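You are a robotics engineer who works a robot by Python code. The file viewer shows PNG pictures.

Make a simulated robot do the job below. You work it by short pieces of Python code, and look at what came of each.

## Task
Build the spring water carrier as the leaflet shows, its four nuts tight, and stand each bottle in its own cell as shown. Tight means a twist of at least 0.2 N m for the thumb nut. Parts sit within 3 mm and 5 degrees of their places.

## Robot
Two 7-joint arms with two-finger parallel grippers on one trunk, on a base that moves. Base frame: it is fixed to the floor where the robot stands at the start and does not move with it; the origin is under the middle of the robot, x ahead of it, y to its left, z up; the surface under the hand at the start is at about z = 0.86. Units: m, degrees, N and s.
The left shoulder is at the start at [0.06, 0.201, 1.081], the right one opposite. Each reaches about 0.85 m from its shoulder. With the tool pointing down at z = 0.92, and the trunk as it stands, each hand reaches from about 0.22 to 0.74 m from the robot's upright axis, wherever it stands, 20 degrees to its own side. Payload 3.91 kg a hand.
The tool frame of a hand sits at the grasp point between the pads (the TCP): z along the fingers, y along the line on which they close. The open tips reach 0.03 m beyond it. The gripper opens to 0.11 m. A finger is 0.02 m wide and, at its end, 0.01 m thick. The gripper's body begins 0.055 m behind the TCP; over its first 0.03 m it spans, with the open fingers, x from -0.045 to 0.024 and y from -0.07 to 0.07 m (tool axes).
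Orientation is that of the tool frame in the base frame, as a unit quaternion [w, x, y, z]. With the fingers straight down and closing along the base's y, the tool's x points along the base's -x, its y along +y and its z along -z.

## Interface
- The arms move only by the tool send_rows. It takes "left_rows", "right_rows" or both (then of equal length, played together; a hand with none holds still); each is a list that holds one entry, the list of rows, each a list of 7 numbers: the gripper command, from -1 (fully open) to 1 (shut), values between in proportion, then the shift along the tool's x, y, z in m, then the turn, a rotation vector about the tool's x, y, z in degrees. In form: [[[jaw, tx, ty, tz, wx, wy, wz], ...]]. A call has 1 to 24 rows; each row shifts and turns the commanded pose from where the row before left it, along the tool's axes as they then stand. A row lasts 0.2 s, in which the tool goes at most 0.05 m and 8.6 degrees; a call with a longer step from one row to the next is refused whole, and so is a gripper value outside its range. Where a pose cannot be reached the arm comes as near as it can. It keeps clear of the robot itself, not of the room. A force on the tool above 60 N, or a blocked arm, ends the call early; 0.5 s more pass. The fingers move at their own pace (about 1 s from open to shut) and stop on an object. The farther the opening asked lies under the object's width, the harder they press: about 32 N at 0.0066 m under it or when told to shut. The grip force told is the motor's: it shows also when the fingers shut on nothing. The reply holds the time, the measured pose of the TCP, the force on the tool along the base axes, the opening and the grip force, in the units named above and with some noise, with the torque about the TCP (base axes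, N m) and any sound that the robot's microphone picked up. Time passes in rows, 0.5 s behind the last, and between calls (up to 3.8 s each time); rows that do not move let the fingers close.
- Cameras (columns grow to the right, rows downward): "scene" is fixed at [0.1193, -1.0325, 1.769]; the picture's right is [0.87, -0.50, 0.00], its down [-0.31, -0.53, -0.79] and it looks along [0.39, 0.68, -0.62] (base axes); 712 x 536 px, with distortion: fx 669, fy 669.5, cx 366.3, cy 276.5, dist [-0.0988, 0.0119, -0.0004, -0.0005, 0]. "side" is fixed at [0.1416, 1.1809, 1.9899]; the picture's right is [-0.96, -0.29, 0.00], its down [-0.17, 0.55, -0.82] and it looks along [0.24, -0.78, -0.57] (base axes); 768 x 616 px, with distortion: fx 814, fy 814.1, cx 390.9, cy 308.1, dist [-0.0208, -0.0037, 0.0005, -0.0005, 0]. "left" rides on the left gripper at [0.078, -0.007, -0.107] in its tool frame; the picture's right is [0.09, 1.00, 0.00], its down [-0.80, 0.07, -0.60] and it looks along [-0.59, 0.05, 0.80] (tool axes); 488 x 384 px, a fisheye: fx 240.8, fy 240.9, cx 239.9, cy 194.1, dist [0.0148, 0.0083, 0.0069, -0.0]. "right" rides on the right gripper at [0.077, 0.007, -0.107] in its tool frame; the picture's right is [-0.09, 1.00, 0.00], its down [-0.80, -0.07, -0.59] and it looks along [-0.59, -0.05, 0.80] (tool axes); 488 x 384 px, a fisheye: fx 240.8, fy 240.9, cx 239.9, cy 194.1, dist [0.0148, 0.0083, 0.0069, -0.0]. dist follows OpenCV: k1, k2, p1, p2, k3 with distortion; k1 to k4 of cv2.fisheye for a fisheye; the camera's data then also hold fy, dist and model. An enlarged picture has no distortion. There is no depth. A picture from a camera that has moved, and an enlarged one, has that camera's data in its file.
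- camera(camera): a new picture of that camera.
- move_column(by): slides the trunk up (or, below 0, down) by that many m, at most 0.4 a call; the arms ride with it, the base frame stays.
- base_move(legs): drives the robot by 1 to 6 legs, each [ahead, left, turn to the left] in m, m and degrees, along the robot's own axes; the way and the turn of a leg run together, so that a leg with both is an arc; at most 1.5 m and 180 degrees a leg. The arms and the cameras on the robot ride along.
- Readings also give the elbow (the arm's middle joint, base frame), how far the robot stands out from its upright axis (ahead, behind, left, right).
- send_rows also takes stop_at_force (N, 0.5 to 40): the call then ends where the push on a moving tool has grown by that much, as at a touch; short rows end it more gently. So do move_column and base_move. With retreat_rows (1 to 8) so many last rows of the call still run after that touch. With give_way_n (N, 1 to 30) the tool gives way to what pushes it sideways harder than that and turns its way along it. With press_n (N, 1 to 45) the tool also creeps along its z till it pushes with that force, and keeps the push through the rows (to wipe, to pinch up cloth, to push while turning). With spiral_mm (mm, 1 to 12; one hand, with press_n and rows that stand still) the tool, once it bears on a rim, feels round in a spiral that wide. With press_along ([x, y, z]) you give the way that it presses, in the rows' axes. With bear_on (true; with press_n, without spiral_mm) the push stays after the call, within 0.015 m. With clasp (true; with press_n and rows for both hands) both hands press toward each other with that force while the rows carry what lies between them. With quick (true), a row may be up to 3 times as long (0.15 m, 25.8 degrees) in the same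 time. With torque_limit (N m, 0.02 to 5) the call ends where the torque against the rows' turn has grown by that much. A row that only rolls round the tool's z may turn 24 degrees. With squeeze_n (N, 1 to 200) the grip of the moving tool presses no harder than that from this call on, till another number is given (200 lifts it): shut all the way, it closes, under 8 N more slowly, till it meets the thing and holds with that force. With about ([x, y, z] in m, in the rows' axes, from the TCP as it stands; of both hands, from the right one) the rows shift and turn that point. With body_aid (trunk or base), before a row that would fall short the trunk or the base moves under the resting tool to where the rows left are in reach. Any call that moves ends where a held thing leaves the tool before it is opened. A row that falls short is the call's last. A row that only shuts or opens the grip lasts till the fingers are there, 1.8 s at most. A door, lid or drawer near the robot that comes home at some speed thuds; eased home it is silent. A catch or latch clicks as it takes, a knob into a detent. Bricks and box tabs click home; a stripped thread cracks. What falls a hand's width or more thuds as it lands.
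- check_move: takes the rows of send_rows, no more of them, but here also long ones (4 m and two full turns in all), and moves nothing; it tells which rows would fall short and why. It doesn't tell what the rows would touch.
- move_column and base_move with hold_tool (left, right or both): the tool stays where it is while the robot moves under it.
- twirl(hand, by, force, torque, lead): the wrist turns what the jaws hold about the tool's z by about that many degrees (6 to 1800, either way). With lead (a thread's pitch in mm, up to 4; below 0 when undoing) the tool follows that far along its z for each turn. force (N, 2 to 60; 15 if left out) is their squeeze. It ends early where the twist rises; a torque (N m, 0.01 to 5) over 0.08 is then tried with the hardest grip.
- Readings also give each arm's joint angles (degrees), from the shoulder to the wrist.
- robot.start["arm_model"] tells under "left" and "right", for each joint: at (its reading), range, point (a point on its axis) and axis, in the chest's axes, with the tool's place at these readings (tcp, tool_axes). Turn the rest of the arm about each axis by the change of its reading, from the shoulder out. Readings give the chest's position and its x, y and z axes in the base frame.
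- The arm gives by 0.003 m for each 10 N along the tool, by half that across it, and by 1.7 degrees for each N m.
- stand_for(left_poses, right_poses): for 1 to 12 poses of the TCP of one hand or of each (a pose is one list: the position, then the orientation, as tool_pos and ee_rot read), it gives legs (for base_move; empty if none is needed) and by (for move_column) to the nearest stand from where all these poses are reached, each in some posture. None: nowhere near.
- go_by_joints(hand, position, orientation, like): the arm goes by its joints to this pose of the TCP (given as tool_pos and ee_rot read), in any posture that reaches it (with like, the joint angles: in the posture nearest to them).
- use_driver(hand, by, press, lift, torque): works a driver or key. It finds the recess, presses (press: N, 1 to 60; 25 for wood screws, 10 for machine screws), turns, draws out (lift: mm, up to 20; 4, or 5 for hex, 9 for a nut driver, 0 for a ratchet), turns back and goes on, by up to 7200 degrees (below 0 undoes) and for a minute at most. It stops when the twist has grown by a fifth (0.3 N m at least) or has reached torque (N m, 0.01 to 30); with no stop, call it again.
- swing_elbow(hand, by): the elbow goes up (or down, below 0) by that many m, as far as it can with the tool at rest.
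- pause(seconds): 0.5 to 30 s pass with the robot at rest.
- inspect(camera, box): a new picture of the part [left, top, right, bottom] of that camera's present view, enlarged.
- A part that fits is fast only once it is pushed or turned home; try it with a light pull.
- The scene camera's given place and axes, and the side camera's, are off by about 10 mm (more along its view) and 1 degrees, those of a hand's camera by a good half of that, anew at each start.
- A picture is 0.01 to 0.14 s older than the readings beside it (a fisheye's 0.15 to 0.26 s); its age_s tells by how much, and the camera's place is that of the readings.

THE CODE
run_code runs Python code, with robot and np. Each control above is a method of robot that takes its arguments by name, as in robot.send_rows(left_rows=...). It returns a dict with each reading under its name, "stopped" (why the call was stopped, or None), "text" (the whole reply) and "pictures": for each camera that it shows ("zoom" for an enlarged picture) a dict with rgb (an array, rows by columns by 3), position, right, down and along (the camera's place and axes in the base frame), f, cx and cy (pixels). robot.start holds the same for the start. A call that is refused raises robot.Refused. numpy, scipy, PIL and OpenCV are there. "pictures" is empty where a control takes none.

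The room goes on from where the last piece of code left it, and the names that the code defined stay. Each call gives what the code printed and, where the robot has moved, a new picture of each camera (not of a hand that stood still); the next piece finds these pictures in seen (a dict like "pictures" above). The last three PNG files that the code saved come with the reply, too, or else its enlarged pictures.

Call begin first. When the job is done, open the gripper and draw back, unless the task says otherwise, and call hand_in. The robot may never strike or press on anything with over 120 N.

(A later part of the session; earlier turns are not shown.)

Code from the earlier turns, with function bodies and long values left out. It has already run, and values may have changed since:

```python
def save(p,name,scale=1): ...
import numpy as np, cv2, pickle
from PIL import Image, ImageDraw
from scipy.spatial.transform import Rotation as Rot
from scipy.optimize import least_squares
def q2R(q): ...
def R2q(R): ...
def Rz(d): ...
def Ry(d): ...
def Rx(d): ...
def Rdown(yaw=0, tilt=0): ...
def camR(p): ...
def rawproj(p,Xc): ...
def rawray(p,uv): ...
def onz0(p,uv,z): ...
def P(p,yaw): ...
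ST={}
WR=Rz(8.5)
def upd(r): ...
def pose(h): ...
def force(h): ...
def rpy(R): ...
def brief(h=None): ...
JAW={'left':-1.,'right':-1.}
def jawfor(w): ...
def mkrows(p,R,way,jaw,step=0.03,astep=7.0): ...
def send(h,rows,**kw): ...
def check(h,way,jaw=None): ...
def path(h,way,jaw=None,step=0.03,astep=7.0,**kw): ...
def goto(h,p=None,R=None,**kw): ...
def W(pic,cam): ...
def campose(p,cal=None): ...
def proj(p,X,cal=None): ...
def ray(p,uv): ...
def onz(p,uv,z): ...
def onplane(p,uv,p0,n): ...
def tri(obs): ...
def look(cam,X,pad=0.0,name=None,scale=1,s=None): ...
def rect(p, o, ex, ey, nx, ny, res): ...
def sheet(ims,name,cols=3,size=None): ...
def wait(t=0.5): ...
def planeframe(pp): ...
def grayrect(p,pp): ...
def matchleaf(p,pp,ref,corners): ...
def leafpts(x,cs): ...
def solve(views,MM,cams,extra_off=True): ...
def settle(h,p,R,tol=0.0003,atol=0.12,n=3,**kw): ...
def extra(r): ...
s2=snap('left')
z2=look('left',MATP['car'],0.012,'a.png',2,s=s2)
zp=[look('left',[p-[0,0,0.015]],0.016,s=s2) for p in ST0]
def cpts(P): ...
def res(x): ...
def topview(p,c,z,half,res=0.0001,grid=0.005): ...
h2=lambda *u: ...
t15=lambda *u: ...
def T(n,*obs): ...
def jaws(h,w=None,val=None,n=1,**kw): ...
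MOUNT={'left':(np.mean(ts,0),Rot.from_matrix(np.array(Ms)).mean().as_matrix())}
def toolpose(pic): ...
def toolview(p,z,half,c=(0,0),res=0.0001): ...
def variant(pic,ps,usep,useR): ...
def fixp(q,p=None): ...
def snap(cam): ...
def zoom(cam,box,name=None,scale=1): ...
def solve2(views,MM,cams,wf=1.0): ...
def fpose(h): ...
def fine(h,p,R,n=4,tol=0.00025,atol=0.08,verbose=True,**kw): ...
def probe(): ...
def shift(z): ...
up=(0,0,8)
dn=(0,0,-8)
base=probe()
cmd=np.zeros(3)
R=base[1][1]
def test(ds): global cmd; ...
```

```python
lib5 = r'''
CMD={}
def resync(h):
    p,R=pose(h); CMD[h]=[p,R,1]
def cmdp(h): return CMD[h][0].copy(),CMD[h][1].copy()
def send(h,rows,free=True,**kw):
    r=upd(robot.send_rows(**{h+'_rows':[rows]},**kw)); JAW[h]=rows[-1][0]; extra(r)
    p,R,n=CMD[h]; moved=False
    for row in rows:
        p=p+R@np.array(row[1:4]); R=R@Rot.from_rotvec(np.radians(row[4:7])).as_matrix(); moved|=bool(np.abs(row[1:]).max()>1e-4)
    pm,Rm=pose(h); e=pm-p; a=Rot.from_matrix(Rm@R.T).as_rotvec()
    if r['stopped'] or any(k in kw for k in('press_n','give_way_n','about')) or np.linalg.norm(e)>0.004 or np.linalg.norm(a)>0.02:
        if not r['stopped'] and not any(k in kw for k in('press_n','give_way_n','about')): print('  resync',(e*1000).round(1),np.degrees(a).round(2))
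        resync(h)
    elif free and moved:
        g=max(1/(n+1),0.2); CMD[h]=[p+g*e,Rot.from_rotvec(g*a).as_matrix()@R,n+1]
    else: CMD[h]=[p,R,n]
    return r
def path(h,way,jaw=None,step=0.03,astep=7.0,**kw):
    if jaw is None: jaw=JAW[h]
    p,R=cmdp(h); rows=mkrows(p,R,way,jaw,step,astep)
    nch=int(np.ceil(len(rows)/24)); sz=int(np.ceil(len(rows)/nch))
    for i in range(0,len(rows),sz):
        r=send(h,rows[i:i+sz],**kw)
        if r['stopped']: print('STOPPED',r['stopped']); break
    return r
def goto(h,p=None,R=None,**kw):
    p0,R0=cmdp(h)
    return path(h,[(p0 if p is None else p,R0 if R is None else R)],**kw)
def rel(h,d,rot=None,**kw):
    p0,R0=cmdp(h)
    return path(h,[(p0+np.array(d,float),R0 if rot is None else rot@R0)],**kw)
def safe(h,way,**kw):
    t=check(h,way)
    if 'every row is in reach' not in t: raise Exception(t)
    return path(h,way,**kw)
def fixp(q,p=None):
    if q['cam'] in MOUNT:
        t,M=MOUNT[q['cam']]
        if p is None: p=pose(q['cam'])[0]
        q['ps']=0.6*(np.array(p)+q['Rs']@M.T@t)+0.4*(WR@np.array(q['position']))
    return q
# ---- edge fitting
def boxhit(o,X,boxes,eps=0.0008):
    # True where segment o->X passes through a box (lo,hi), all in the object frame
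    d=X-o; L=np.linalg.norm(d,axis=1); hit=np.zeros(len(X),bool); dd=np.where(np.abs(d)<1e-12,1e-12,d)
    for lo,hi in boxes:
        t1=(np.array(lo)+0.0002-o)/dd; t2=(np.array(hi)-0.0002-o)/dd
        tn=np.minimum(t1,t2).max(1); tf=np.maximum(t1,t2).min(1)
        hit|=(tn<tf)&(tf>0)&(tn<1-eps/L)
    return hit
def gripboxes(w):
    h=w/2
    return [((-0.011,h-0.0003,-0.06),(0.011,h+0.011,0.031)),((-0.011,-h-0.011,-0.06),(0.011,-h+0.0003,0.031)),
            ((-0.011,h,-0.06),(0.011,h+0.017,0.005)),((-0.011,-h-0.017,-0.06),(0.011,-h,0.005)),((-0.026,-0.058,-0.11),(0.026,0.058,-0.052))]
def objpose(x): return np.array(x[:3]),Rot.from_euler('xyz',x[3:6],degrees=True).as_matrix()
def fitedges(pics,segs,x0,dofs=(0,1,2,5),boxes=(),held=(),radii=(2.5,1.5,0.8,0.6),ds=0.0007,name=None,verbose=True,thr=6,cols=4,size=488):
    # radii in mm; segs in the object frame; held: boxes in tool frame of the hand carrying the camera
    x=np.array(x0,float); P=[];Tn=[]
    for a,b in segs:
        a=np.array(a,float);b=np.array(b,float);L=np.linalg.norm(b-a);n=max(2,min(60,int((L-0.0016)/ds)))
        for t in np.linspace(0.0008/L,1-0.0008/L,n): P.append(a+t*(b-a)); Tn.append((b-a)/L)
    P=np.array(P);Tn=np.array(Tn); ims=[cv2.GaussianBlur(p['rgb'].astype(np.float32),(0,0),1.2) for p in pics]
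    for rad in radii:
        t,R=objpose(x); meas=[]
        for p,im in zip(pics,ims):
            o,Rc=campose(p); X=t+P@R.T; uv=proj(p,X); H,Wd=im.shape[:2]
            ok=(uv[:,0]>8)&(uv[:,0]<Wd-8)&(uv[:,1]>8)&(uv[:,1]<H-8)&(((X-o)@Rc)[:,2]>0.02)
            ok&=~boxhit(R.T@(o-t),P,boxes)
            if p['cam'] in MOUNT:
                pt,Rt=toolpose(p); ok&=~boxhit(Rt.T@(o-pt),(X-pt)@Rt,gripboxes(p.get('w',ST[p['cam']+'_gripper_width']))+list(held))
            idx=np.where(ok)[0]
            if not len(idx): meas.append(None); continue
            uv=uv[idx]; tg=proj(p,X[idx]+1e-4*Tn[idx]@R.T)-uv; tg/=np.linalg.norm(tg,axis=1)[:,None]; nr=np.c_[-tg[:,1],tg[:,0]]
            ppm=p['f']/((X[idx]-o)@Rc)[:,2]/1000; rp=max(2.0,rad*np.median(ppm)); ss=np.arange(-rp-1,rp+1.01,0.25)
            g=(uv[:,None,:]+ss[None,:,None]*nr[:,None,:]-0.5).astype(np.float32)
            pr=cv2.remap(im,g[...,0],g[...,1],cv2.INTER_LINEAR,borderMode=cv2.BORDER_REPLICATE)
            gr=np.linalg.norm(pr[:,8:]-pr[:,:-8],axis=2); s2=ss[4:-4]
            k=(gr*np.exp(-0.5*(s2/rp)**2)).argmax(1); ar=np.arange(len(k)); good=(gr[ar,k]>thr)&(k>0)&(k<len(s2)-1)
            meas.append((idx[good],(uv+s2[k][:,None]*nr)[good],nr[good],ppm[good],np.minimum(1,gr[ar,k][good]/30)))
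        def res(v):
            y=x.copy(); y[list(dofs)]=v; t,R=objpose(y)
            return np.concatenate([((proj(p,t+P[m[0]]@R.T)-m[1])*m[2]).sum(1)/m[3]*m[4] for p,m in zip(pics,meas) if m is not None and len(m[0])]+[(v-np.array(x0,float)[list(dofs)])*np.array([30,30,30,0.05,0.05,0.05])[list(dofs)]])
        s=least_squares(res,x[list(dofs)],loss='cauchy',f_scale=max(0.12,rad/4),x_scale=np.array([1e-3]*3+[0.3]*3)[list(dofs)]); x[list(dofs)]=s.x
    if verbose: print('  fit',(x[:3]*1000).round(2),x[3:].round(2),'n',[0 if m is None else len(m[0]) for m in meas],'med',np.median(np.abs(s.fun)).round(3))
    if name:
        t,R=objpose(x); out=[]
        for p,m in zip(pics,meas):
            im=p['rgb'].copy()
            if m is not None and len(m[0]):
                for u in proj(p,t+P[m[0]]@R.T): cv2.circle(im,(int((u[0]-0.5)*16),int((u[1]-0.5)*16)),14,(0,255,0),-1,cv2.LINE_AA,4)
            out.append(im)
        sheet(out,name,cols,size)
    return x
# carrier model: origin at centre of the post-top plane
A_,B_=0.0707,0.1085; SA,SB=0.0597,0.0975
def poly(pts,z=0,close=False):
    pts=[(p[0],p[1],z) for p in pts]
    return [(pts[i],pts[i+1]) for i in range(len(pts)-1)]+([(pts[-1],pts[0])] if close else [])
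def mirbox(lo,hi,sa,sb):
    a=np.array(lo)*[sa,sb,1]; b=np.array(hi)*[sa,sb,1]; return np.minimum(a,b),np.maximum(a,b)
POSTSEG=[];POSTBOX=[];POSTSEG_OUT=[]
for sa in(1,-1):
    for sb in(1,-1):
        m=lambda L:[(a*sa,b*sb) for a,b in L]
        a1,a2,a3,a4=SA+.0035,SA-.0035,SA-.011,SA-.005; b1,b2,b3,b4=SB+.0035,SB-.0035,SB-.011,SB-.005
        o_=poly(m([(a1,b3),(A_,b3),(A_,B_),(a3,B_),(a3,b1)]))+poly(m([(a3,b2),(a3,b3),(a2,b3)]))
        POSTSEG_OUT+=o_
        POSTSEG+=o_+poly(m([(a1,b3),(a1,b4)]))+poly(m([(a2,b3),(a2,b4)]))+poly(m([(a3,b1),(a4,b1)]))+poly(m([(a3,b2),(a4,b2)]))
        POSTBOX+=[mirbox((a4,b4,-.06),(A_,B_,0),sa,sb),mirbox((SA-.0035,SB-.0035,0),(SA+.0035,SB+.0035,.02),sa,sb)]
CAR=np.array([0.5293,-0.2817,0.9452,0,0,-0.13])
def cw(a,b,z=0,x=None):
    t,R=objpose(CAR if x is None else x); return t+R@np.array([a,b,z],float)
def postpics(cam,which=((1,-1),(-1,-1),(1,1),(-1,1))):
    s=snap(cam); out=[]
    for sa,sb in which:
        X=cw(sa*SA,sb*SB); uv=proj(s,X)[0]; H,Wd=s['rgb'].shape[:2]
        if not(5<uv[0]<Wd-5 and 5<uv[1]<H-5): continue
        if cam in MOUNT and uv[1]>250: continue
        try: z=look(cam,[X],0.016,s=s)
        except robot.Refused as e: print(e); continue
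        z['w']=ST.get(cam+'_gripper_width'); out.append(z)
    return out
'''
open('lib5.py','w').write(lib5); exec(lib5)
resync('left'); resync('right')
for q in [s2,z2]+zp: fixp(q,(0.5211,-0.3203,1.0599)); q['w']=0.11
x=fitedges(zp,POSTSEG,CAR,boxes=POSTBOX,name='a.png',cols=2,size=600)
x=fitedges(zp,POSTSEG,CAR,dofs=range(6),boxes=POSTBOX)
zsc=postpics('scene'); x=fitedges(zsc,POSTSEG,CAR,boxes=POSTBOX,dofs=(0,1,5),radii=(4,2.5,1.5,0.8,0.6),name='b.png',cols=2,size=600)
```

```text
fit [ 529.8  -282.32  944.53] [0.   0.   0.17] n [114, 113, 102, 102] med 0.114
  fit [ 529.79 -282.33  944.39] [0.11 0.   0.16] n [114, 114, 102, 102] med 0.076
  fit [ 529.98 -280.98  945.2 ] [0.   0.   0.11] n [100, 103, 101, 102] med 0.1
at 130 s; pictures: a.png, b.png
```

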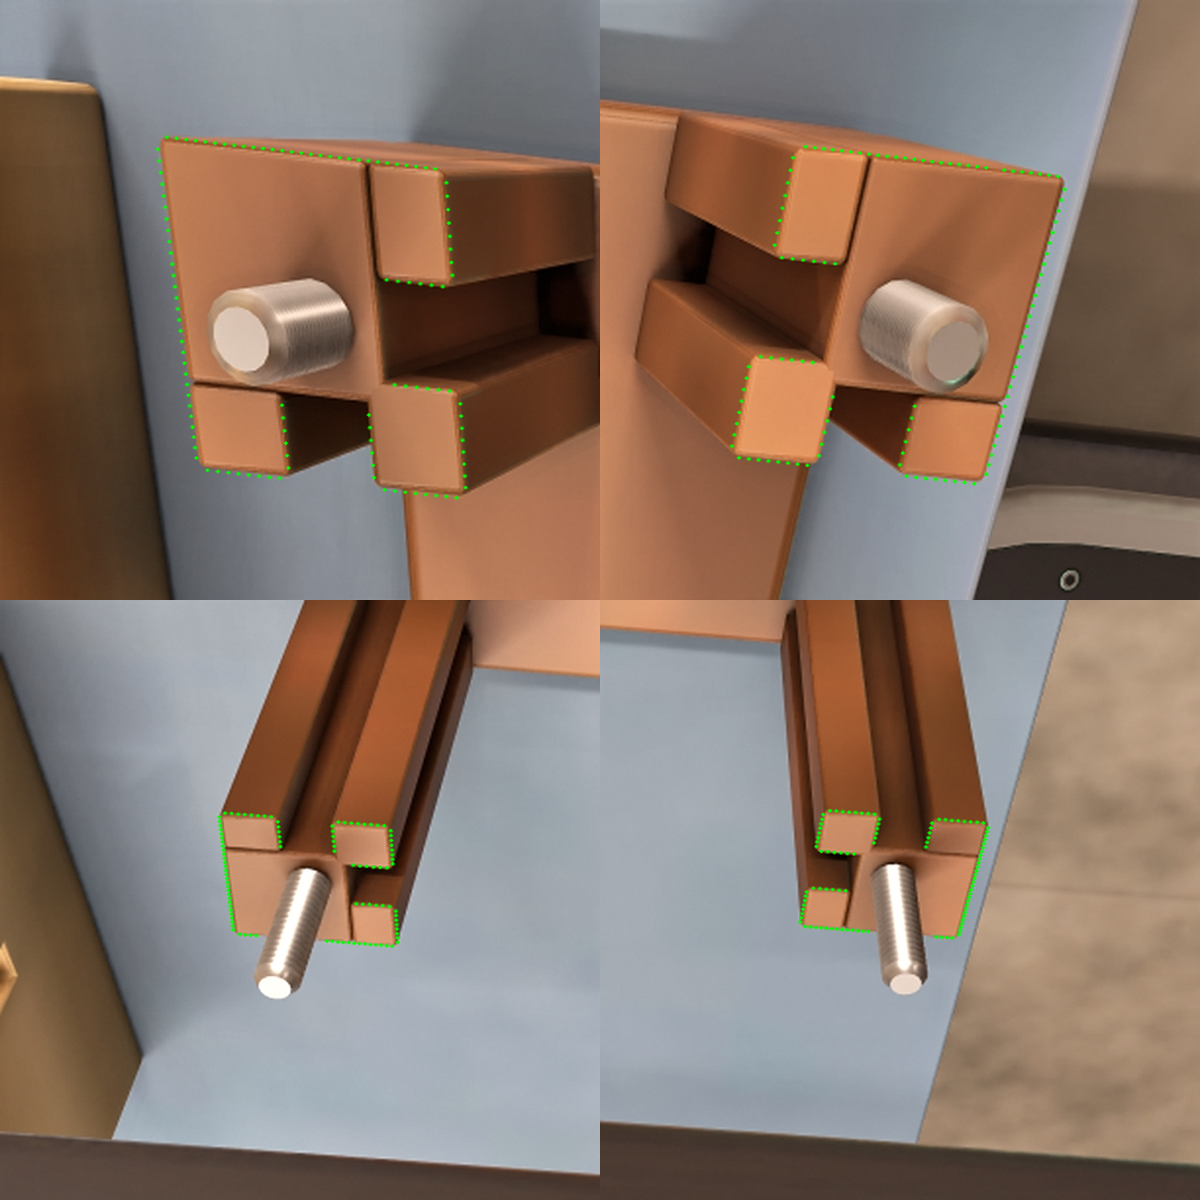

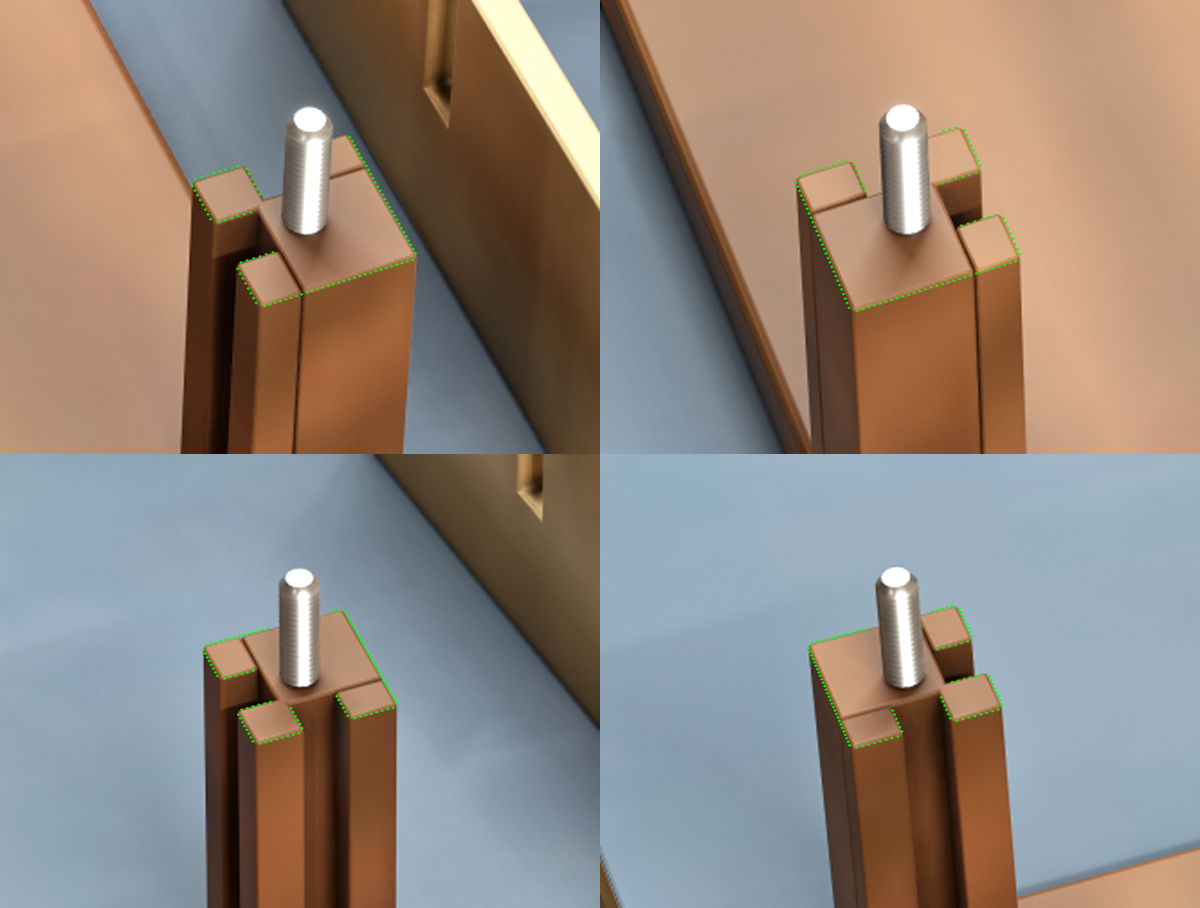

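```python
CAR=np.array([0.5298,-0.2822,0.9445,0,0,0.15])
def wallsegs(L,t=0.0058,ribs=(),side=1):
    s=poly([(t/2,-L/2),(t/2,L/2),(-t/2,L/2),(-t/2,-L/2)],close=True)
    for r in ribs:
        for c in(r-0.00535,r+0.00535): s+=poly([(side*t/2,c-0.002),(side*(t/2+0.004),c-0.002),(side*(t/2+0.004),c+0.002),(side*t/2,c+0.002)])
    return s
LW=0.1835
def wallpics(cam,x,bs,pad=0.02):
    s=snap(cam); t,R=objpose(x); out=[]
    for b in bs:
        X=t+R@[0,b,0]; uv=proj(s,X)[0]
        if cam in MOUNT and not(3<uv[1]<250): continue
        z=look(cam,[X],pad,s=s); z['w']=ST.get(cam+'_gripper_width'); out.append(z)
    return out
wait(); x0=[0.698,0.1127,0.9325,0,0,0.2]
wp=wallpics('left',x0,(-0.085,-0.03,0.03,0.085))
w1=fitedges(wp,wallsegs(LW,ribs=(-0.0297,0.0297)),x0,name='a.png')
G=np.array([w1[0],w1[1],0.9445]); print(G)
goto('left',G+[0,0,0.03],Rdown(90+w1[5])); r=goto('left',G,stop_at_force=5,step=0.005); brief('left')
```

```text
fit [698.46 114.17 932.01] [0.   0.   0.25] n [22, 44, 57, 35] med 0.052
[0.6985 0.1142 0.9445]
left p [0.7002 0.1153 0.9459] rpy [ 0.1  -0.24 90.47] F [-0.3  0.1  0.1] T [-0.   -0.05 -0.01] w 0.0242 gf 0.1 stop None
at 132 s; pictures: scene, left, side, a.png
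```

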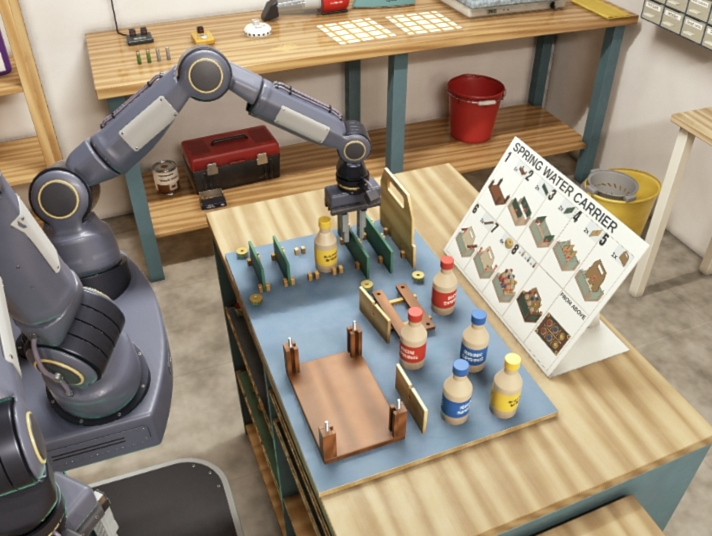

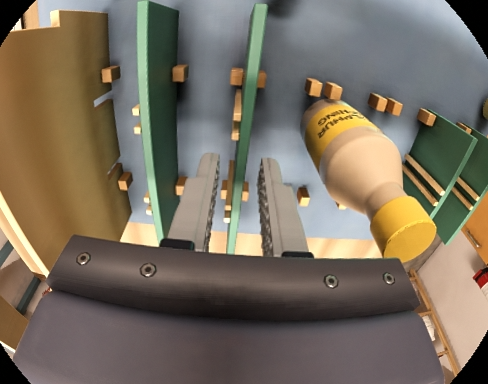

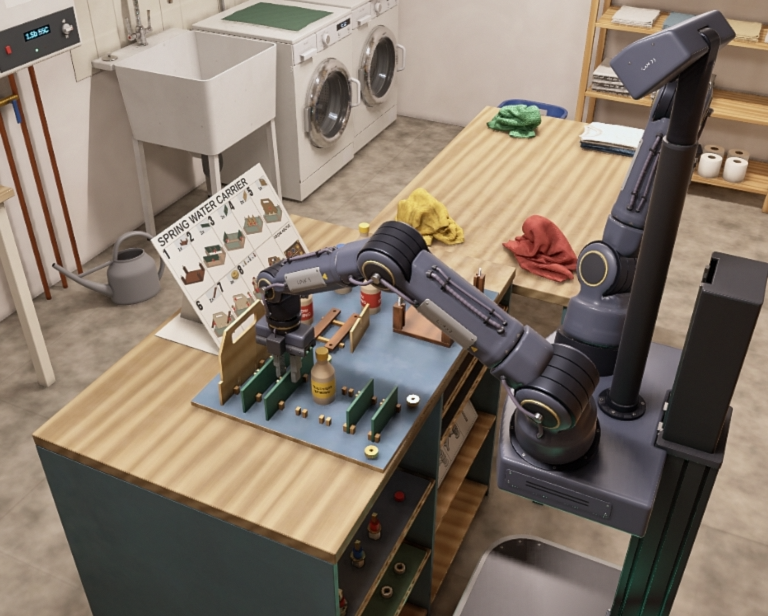

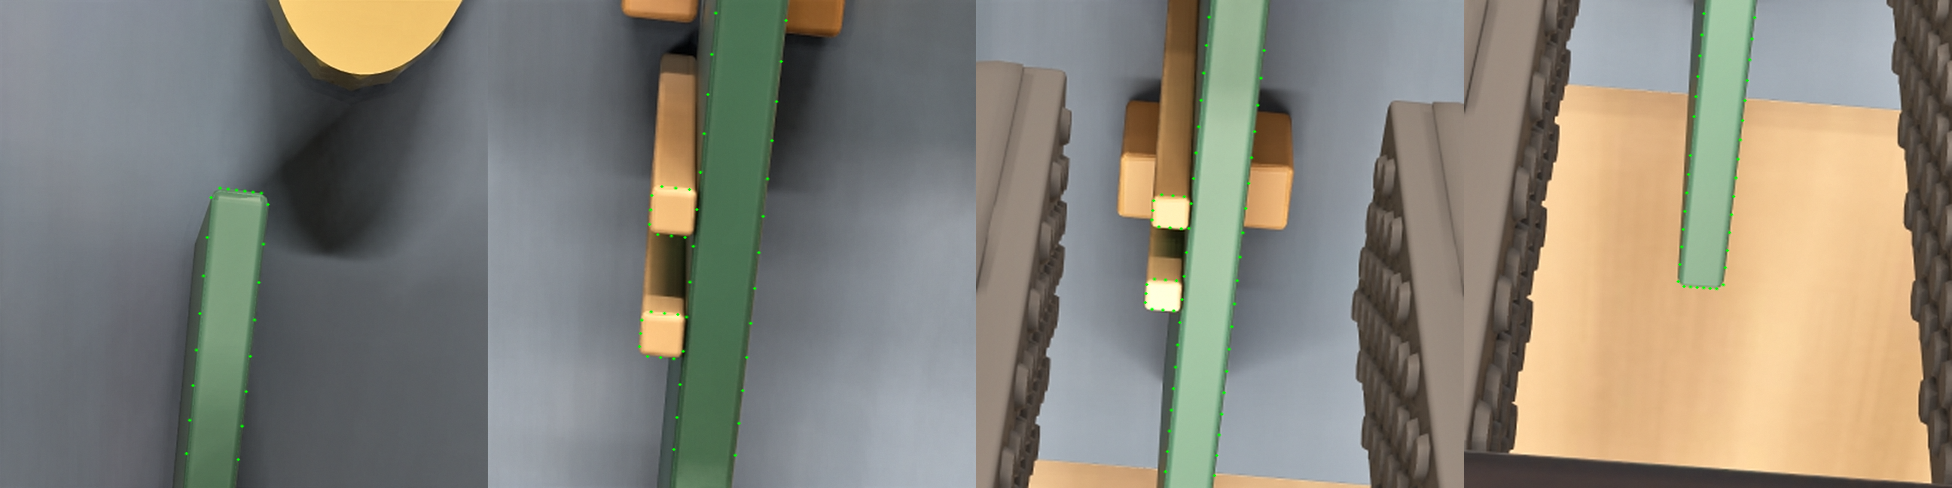

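```python
rel('left',(-0.0005,-0.007,0)); 
jaws('left',val=1); wait(); brief('left')
r=rel('left',(0,0,0.025),stop_at_force=8,step=0.005); brief('left')
rel('left',(0,0,0.04)); wait(); brief('left')
def inhand(h,x):
    # object pose x (world) -> (t,R) in the tool frame of the picture
    pt,Rt=toolpose(h); t,R=objpose(x); return Rt.T@(t-pt),Rt.T@R
def fromhand(pt,Rt,H):
    return np.r_[pt+Rt@H[0],Rot.from_matrix(Rt@H[1]).as_euler('xyz',degrees=True)]
p,R=cmdp('left'); x0=np.r_[p+[0,0.007,-0.0125],0,0,0.25]
wp=wallpics('left',x0,(-0.085,-0.06,-0.03),0.015)
w=fitedges(wp,wallsegs(LW,ribs=(-0.0297,0.0297)),x0,name='a.png'); print(inhand(wp[0],w))
g=look('scene',[p-[0,0,0.03]],0.09,'b.png',1.4)
```

```text
left p [0.6976 0.109  0.9484] rpy [ 0.11 -0.4  90.47] F [-0.1  0.8  0.2] T [ 0.01 -0.01 -0.03] w 0.005 gf 32.3 stop None
left p [0.6992 0.108  0.9708] rpy [-0.15 -0.17 90.47] F [ 0.3 -0.3 -0.4] T [ 0.05 -0.01 -0.01] w 0.005 gf 32.4 stop None
left p [0.6993 0.1075 1.0113] rpy [-0.15 -0.17 90.47] F [ 0.3  0.  -0.4] T [ 0.03 -0.04  0.01] w 0.005 gf 32.5 stop None
  fit [ 699.09  113.48 1002.16] [0.   0.   1.19] n [18, 18, 36] med 0.09
(array([-0.0059, -0.0002,  0.0089]), array([[-0.012 , -0.9999, -0.0037],
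       [-0.9999,  0.012 , -0.0033],
       [ 0.0034,  0.0036, -1.    ]]))
at 137 s; pictures: scene, left, side, a.png, b.png
```

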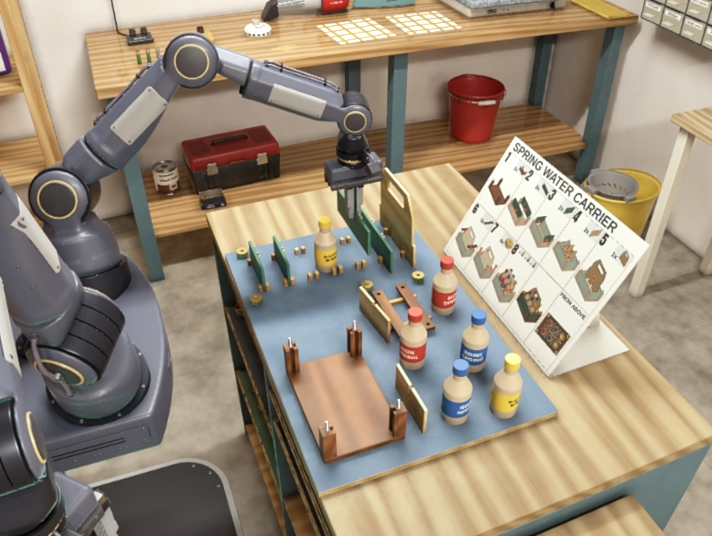

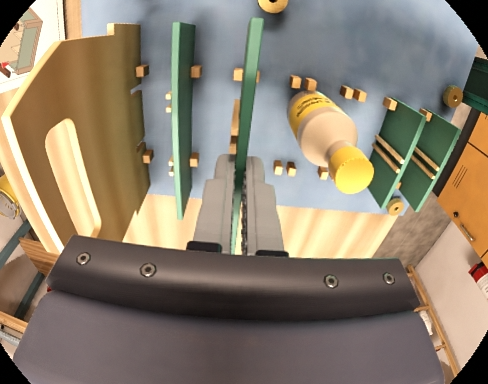

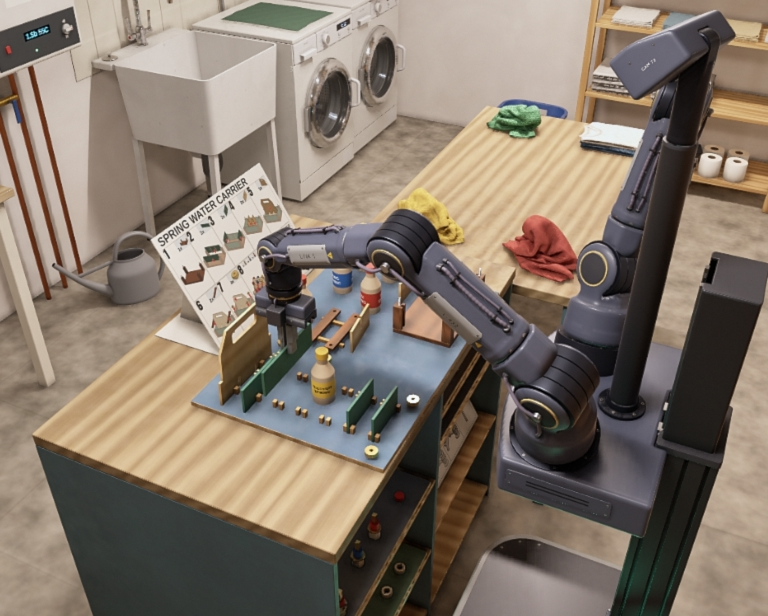

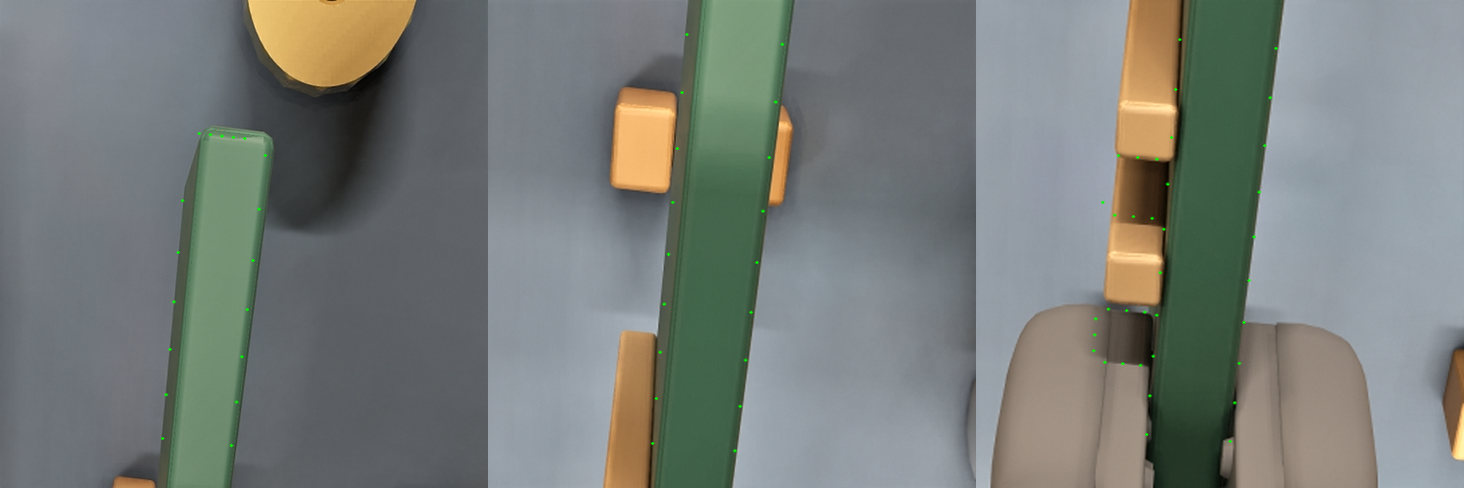

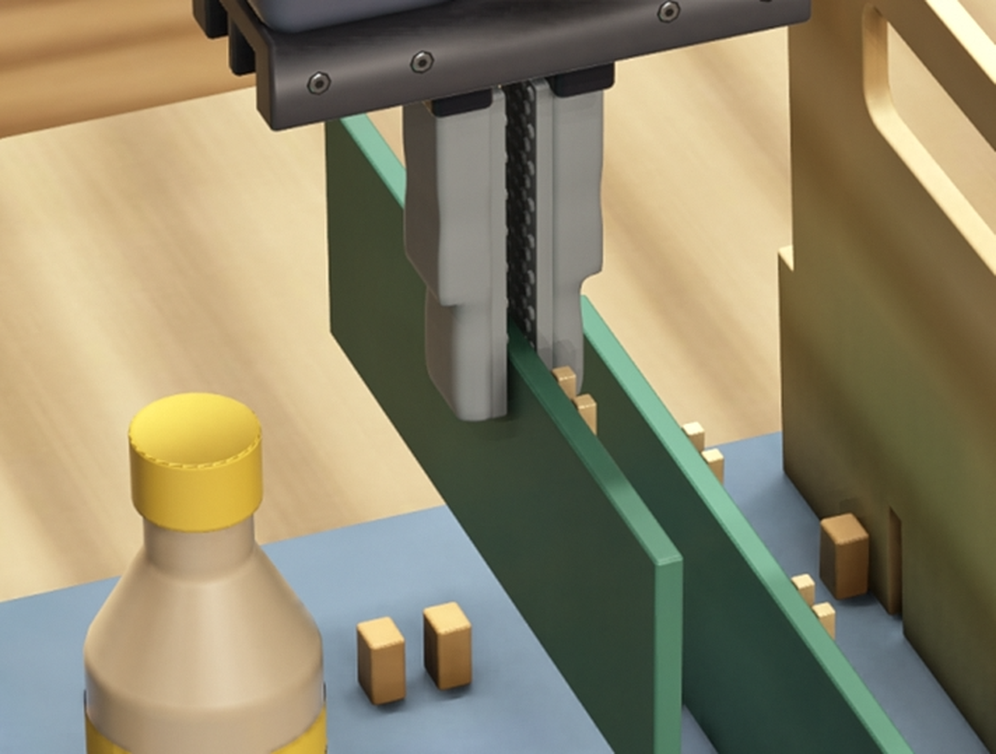

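```python
lib5=lib5.replace("n=max(2,min(60,int((L-0.0016)/ds)))","n=max(4,min(130,int((L-0.0016)/ds)))")
_c=dict(CMD); _car=CAR.copy(); exec(lib5); CMD.update(_c); CAR=_car
def ptfit(obs,x0,dofs=(0,1,2,5)):
    x=np.array(x0,float)
    def res(v):
        y=x.copy(); y[list(dofs)]=v; t,R=objpose(y)
        return np.concatenate([proj(p,t+R@np.array(X))[0]-np.array(uv) for p,uv,X in obs])
    s=least_squares(res,x[list(dofs)],x_scale='jac'); x[list(dofs)]=s.x; print('  ptfit',(x[:3]*1000).round(2),x[3:].round(2),np.abs(s.fun).max().round(1)); return x
pt,Rt=toolpose(wp[0]); e=rpy(Rt@np.eye(3)); 
x0=np.r_[pt+[0,0.007,-0.0125],Rot.from_matrix(Rt@Rdown(90).T).as_euler('xyz',degrees=True)]
x1=ptfit([(wp[0],(240,129),(0,-LW/2,0)),(wp[2],(170,130),(0.0049,-0.03505,0)),(wp[2],(158,278),(0.0049,-0.02435,0))],x0)
w=fitedges(wp,wallsegs(LW,ribs=(-0.0297,0.0297)),x1,radii=(0.6,0.4,0.4),name='a.png'); HW=inhand(wp[0],w); print(HW[0]*1000,np.degrees(Rot.from_matrix(Rdown(90)@HW[1]).as_rotvec()))
```

```text
ptfit [699.18 112.41 995.74] [ 0.21 -0.19  0.44] 0.6
  fit [699.14 112.42 995.85] [ 0.21 -0.19  0.46] n [40, 42, 64] med 0.036
[-4.8204 -0.2664 15.216 ] [-0.0001 -0.0001 -0.0337]
at 137 s; pictures: a.png
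```

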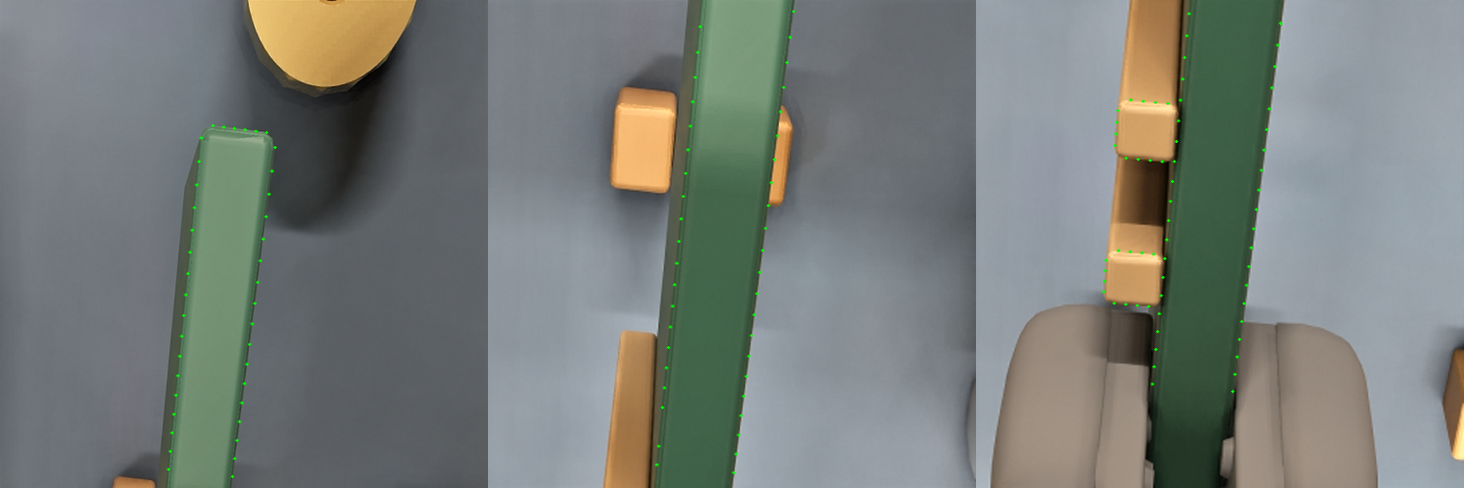

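```python
def toolfor(xobj,H):
    t,R=objpose(xobj); Rt=R@H[1].T; return t-Rt@H[0],Rt
def carx(a,b,z,yaw=0): return np.r_[cw(a,b,z),0,0,CAR[5]+yaw]
def heldbox(H,lo,hi):
    c=np.array([[x,y,z] for x in(lo[0],hi[0]) for y in(lo[1],hi[1]) for z in(lo[2],hi[2])])@H[1].T+H[0]
    return c.min(0)-0.0006,c.max(0)+0.0006
def relmeas(h,H,held,segs=None,boxes=None,name=None,which=((1,-1),(-1,-1),(1,1),(-1,1)),radii=(2,1.2,0.7,0.5)):
    wait(0.5); ps=postpics(h,which)
    x=fitedges(ps,POSTSEG if segs is None else segs,CAR,boxes=POSTBOX if boxes is None else boxes,held=held,name=name,radii=radii)
    pt,Rt=toolpose(ps[0]); t,R=objpose(x)
    po=R.T@(pt+Rt@H[0]-t); Ro=R.T@Rt@H[1]
    pc,Rc=cmdp(h)
    print('  part in carrier frame',(po*1000).round(2),Rot.from_matrix(Ro).as_euler('xyz',degrees=True).round(2),' cmd-est',((pc-pt)*1000).round(1))
    return po,Ro,x
p,R=cmdp('left'); pT,RT=toolfor(carx(-SA,0,0.06+0.028),HW)
safe('left',[((p[0],p[1],1.10),R),((pT[0],pT[1],1.10),RT),(pT,RT)]); brief('left')
HB=[heldbox(HW,(-0.003,-LW/2,-0.06),(0.007,LW/2,0))]
po,Ro,x=relmeas('left',HW,HB,name='a.png')
```

```text
left p [ 0.4696 -0.287   1.0462] rpy [-0.01  0.16 89.9 ] F [-0.6 -0.5 -0.5] T [-0.02 -0.   -0.02] w 0.005 gf 32.0 stop None
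  fit [ 529.25 -282.79  944.38] [0.   0.   0.18] n [103, 84, 98, 12] med 0.071
  part in carrier frame [-59.71   0.44  86.59] [-0.23  0.04 -0.19]  cmd-est [0.5 0.1 1.2]
at 142 s; pictures: scene, left, side, a.png
```

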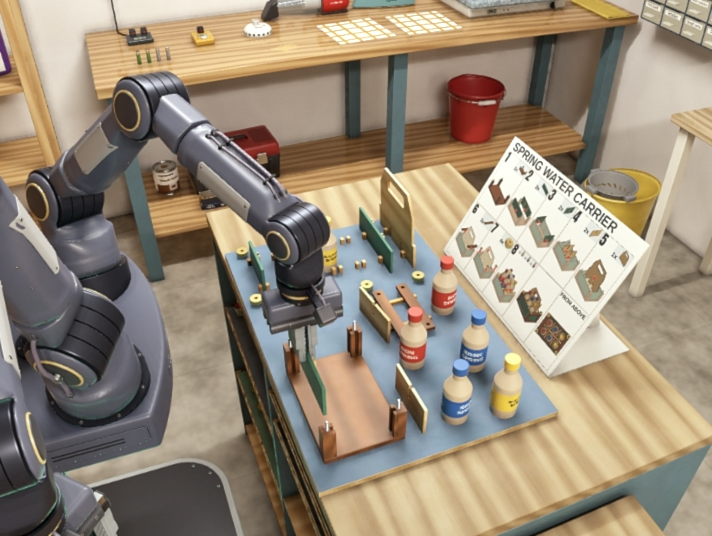

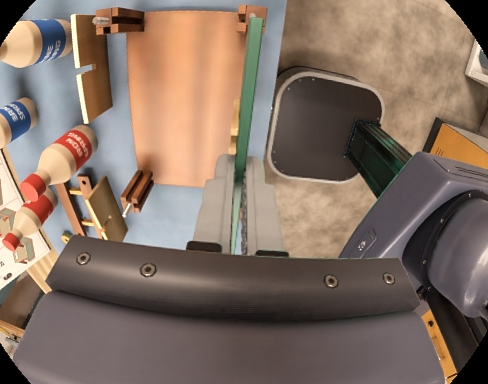

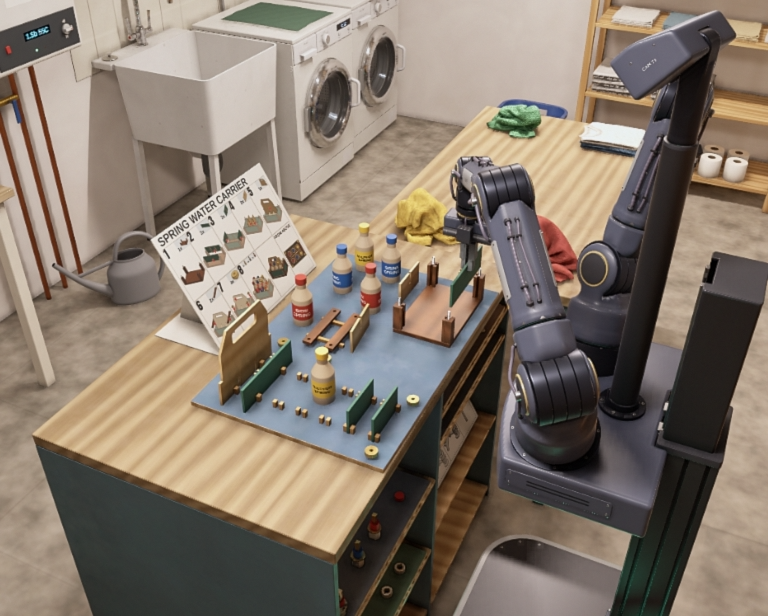

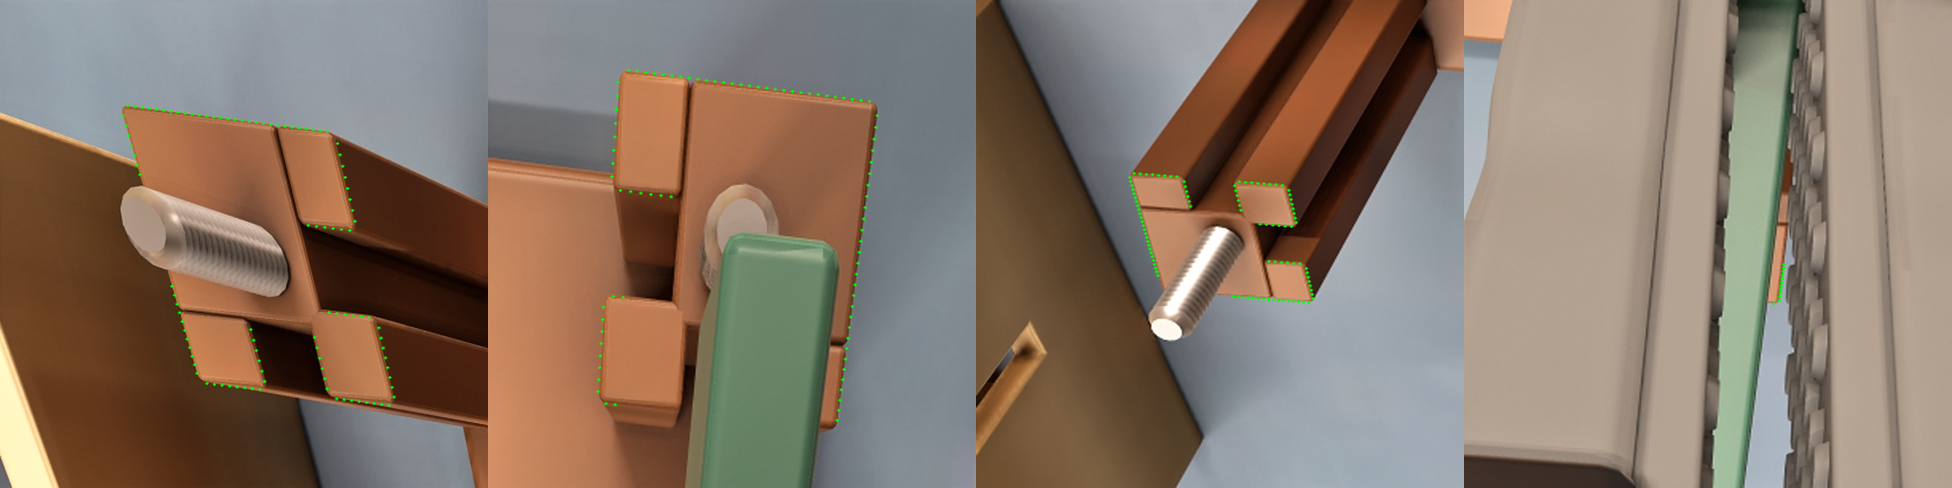

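```python
def correct(h,H,po,Ro,tgt,yaw=0,gain=1.0,**kw):
    # move so that the part (now at po,Ro in the carrier frame) goes to tgt
    Rc=objpose(CAR)[1]; p,R=cmdp(h)
    dR=Rc@Rz(yaw)@Ro.T@Rc.T; dR=Rot.from_rotvec(gain*Rot.from_matrix(dR).as_rotvec()).as_matrix()
    d=np.array(tgt)-po; d[:2]*=gain
    o=p+R@H[0]; R2=dR@R; p2=o+Rc@d-R2@H[0]
    return goto(h,p2,R2,**kw)
HW=(HW[0],HW[1]@Rx(-0.12))
Ro=Ro@Rx(-0.12)
correct('left',HW,po,Ro,(-SA,0,0.063),stop_at_force=3,step=0.006); brief('left')
po,Ro,x=relmeas('left',HW,HB,name='a.png')
e1=look('scene',[cw(-SA,-0.092,0.005)],0.016); e2=look('side',[cw(-SA,0.092,0.005)],0.016); e3=look('scene',[cw(-SA,0.092,0.005)],0.016)
sheet([e1,e2,e3],'b.png',3,660)
```

```text
left p [ 0.4701 -0.2869  1.024 ] rpy [-0.06 -0.25 90.06] F [ 0.4  0.4 -0.5] T [ 0.04 -0.02  0.02] w 0.005 gf 31.3 stop None
  fit [ 528.76 -281.94  944.53] [0.   0.   0.12] n [103, 81, 98, 7] med 0.061
  part in carrier frame [-58.92   0.52  64.43] [ 0.2  -0.15 -0.21]  cmd-est [ 0.3 -1.1 -0.3]
at 144 s; pictures: scene, left, side, a.png, b.png
```

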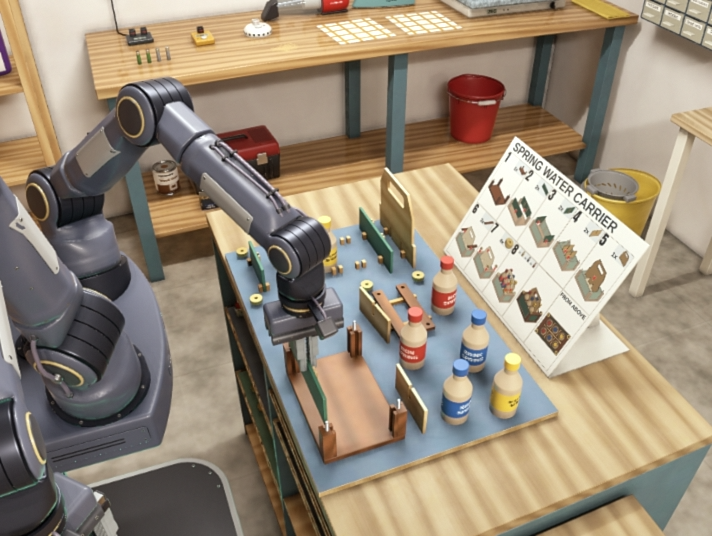

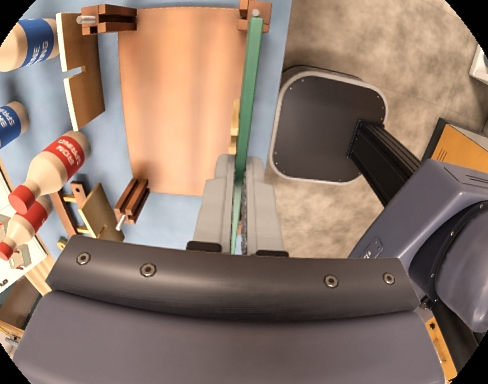

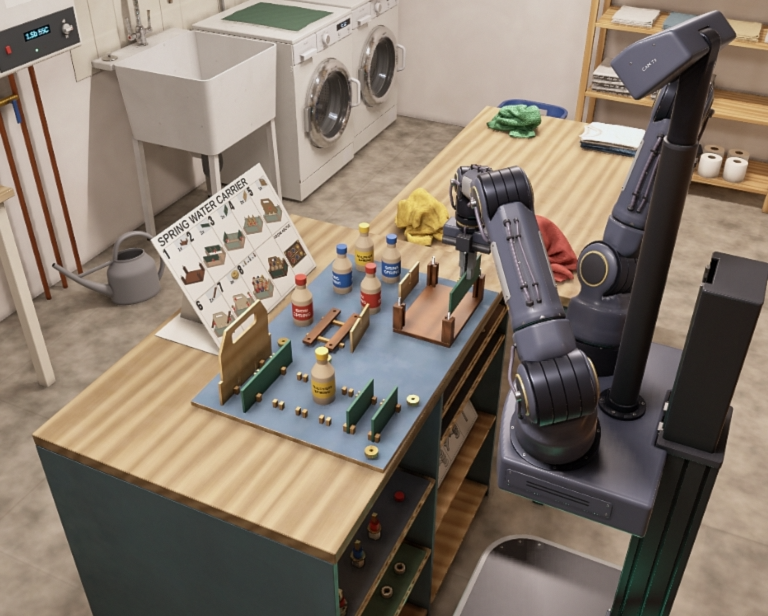

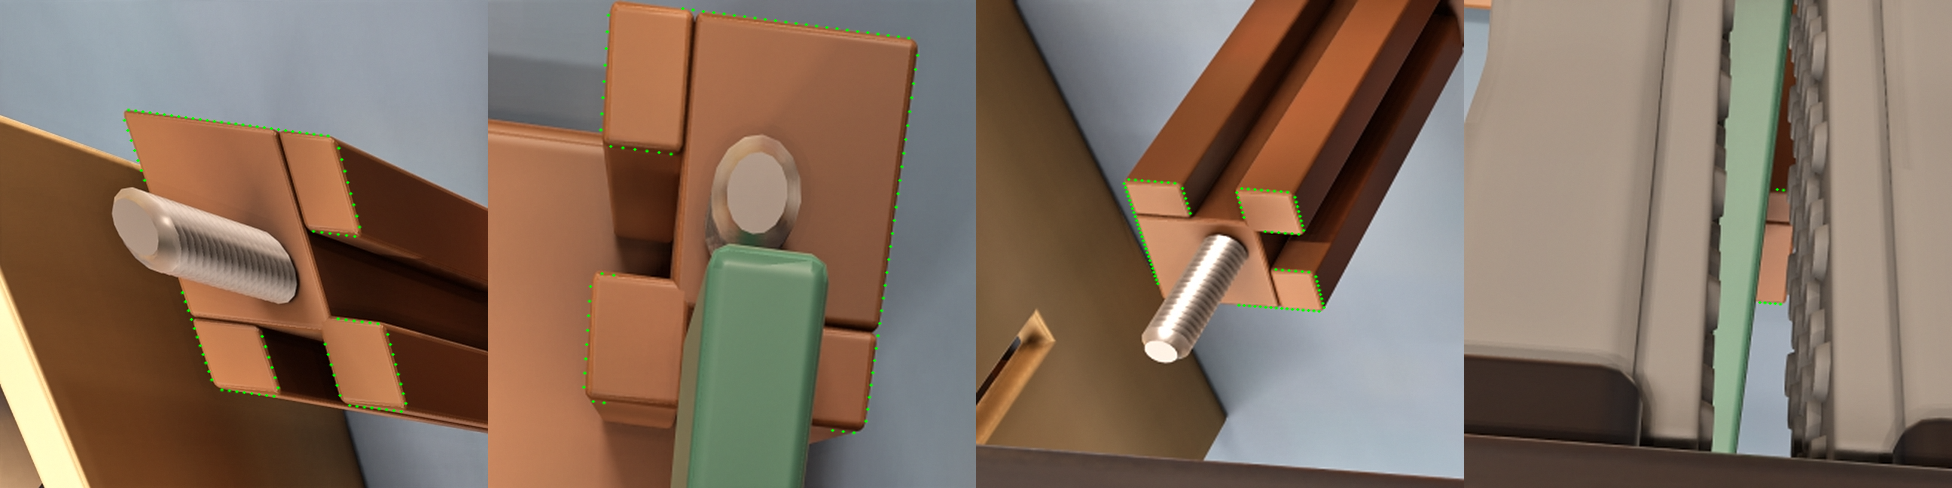

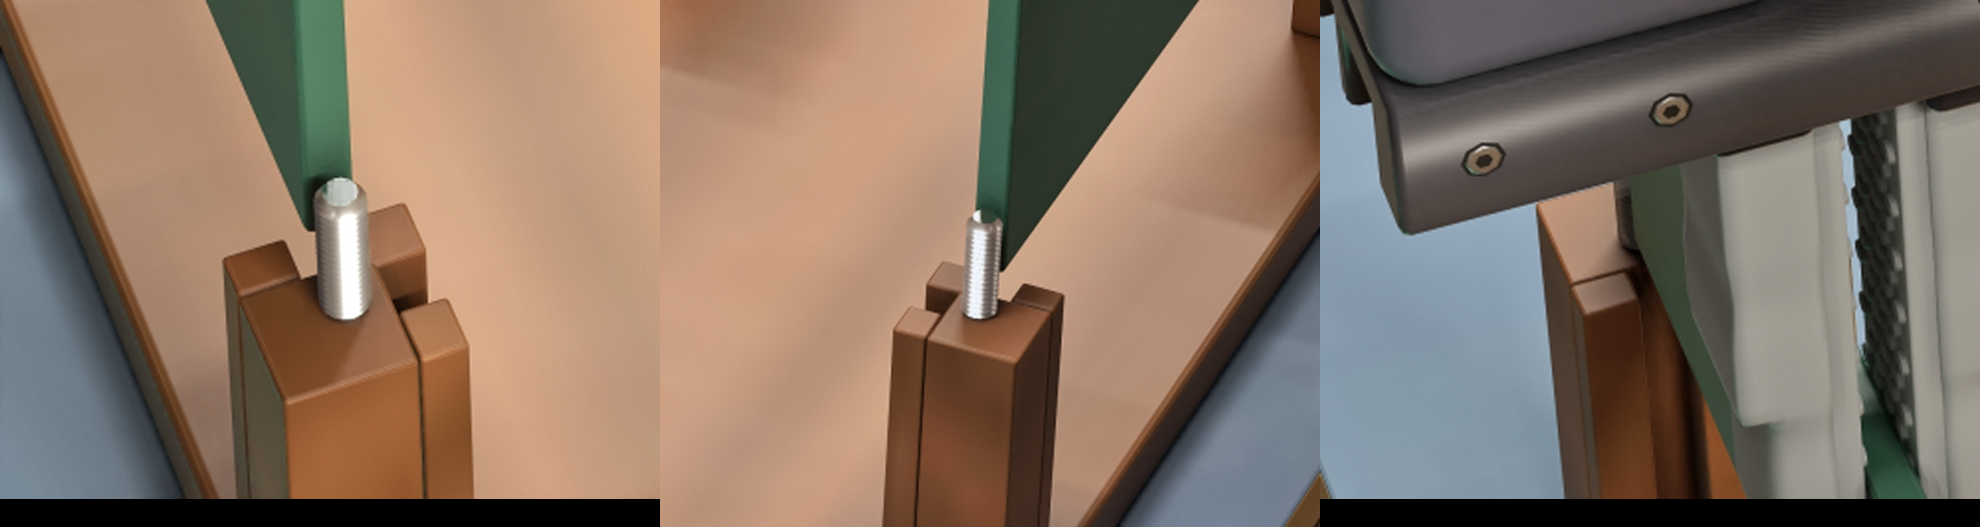

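```python
correct('left',HW,po,Ro,(-SA,0,0.0625),gain=0.6,stop_at_force=3,step=0.003); brief('left')
r=rel('left',(0,0,-0.008),stop_at_force=2.5,step=0.001); brief('left')
po,Ro,x=relmeas('left',HW,HB)
e1=look('scene',[cw(-SA,-0.092,0.005)],0.016); e2=look('side',[cw(-SA,0.092,0.005)],0.016)
sheet([e1,e2],'b.png',2,660)
```

```text
left p [ 0.4671 -0.2882  1.0213] rpy [-0.13 -0.5  90.47] F [-0.1  0.3 -0.9] T [0.01 0.02 0.02] w 0.005 gf 32.4 stop None
  >> stopped in row 6 (left hand): the force on the tool changed by as much as was asked; the commanded pose now lies on the row's line, as far along as the tool got
STOPPED stopped in row 6 (left hand): the force on the tool changed by as much as was asked; the commanded pose now lies on the row's line, as far along as the tool got
left p [ 0.469  -0.2877  1.0173] rpy [-0.21 -0.42 90.31] F [ 1.2  0.9 -0.4] T [ 0.06 -0.05 -0.1 ] w 0.005 gf 32.0 stop stopped in row 6 (left hand): the force on the tool changed by as much as was asked; the commanded pose now lies on the row's line, as far along as the tool got
  fit [ 529.32 -281.99  943.46] [0.  0.  0.1] n [103, 83, 81, 22] med 0.065
  part in carrier frame [-60.    -0.69  58.33] [ 0.31 -0.16  0.15]  cmd-est [-0.1 -0.   0.3]
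at 147 s; pictures: scene, left, side, b.png
```

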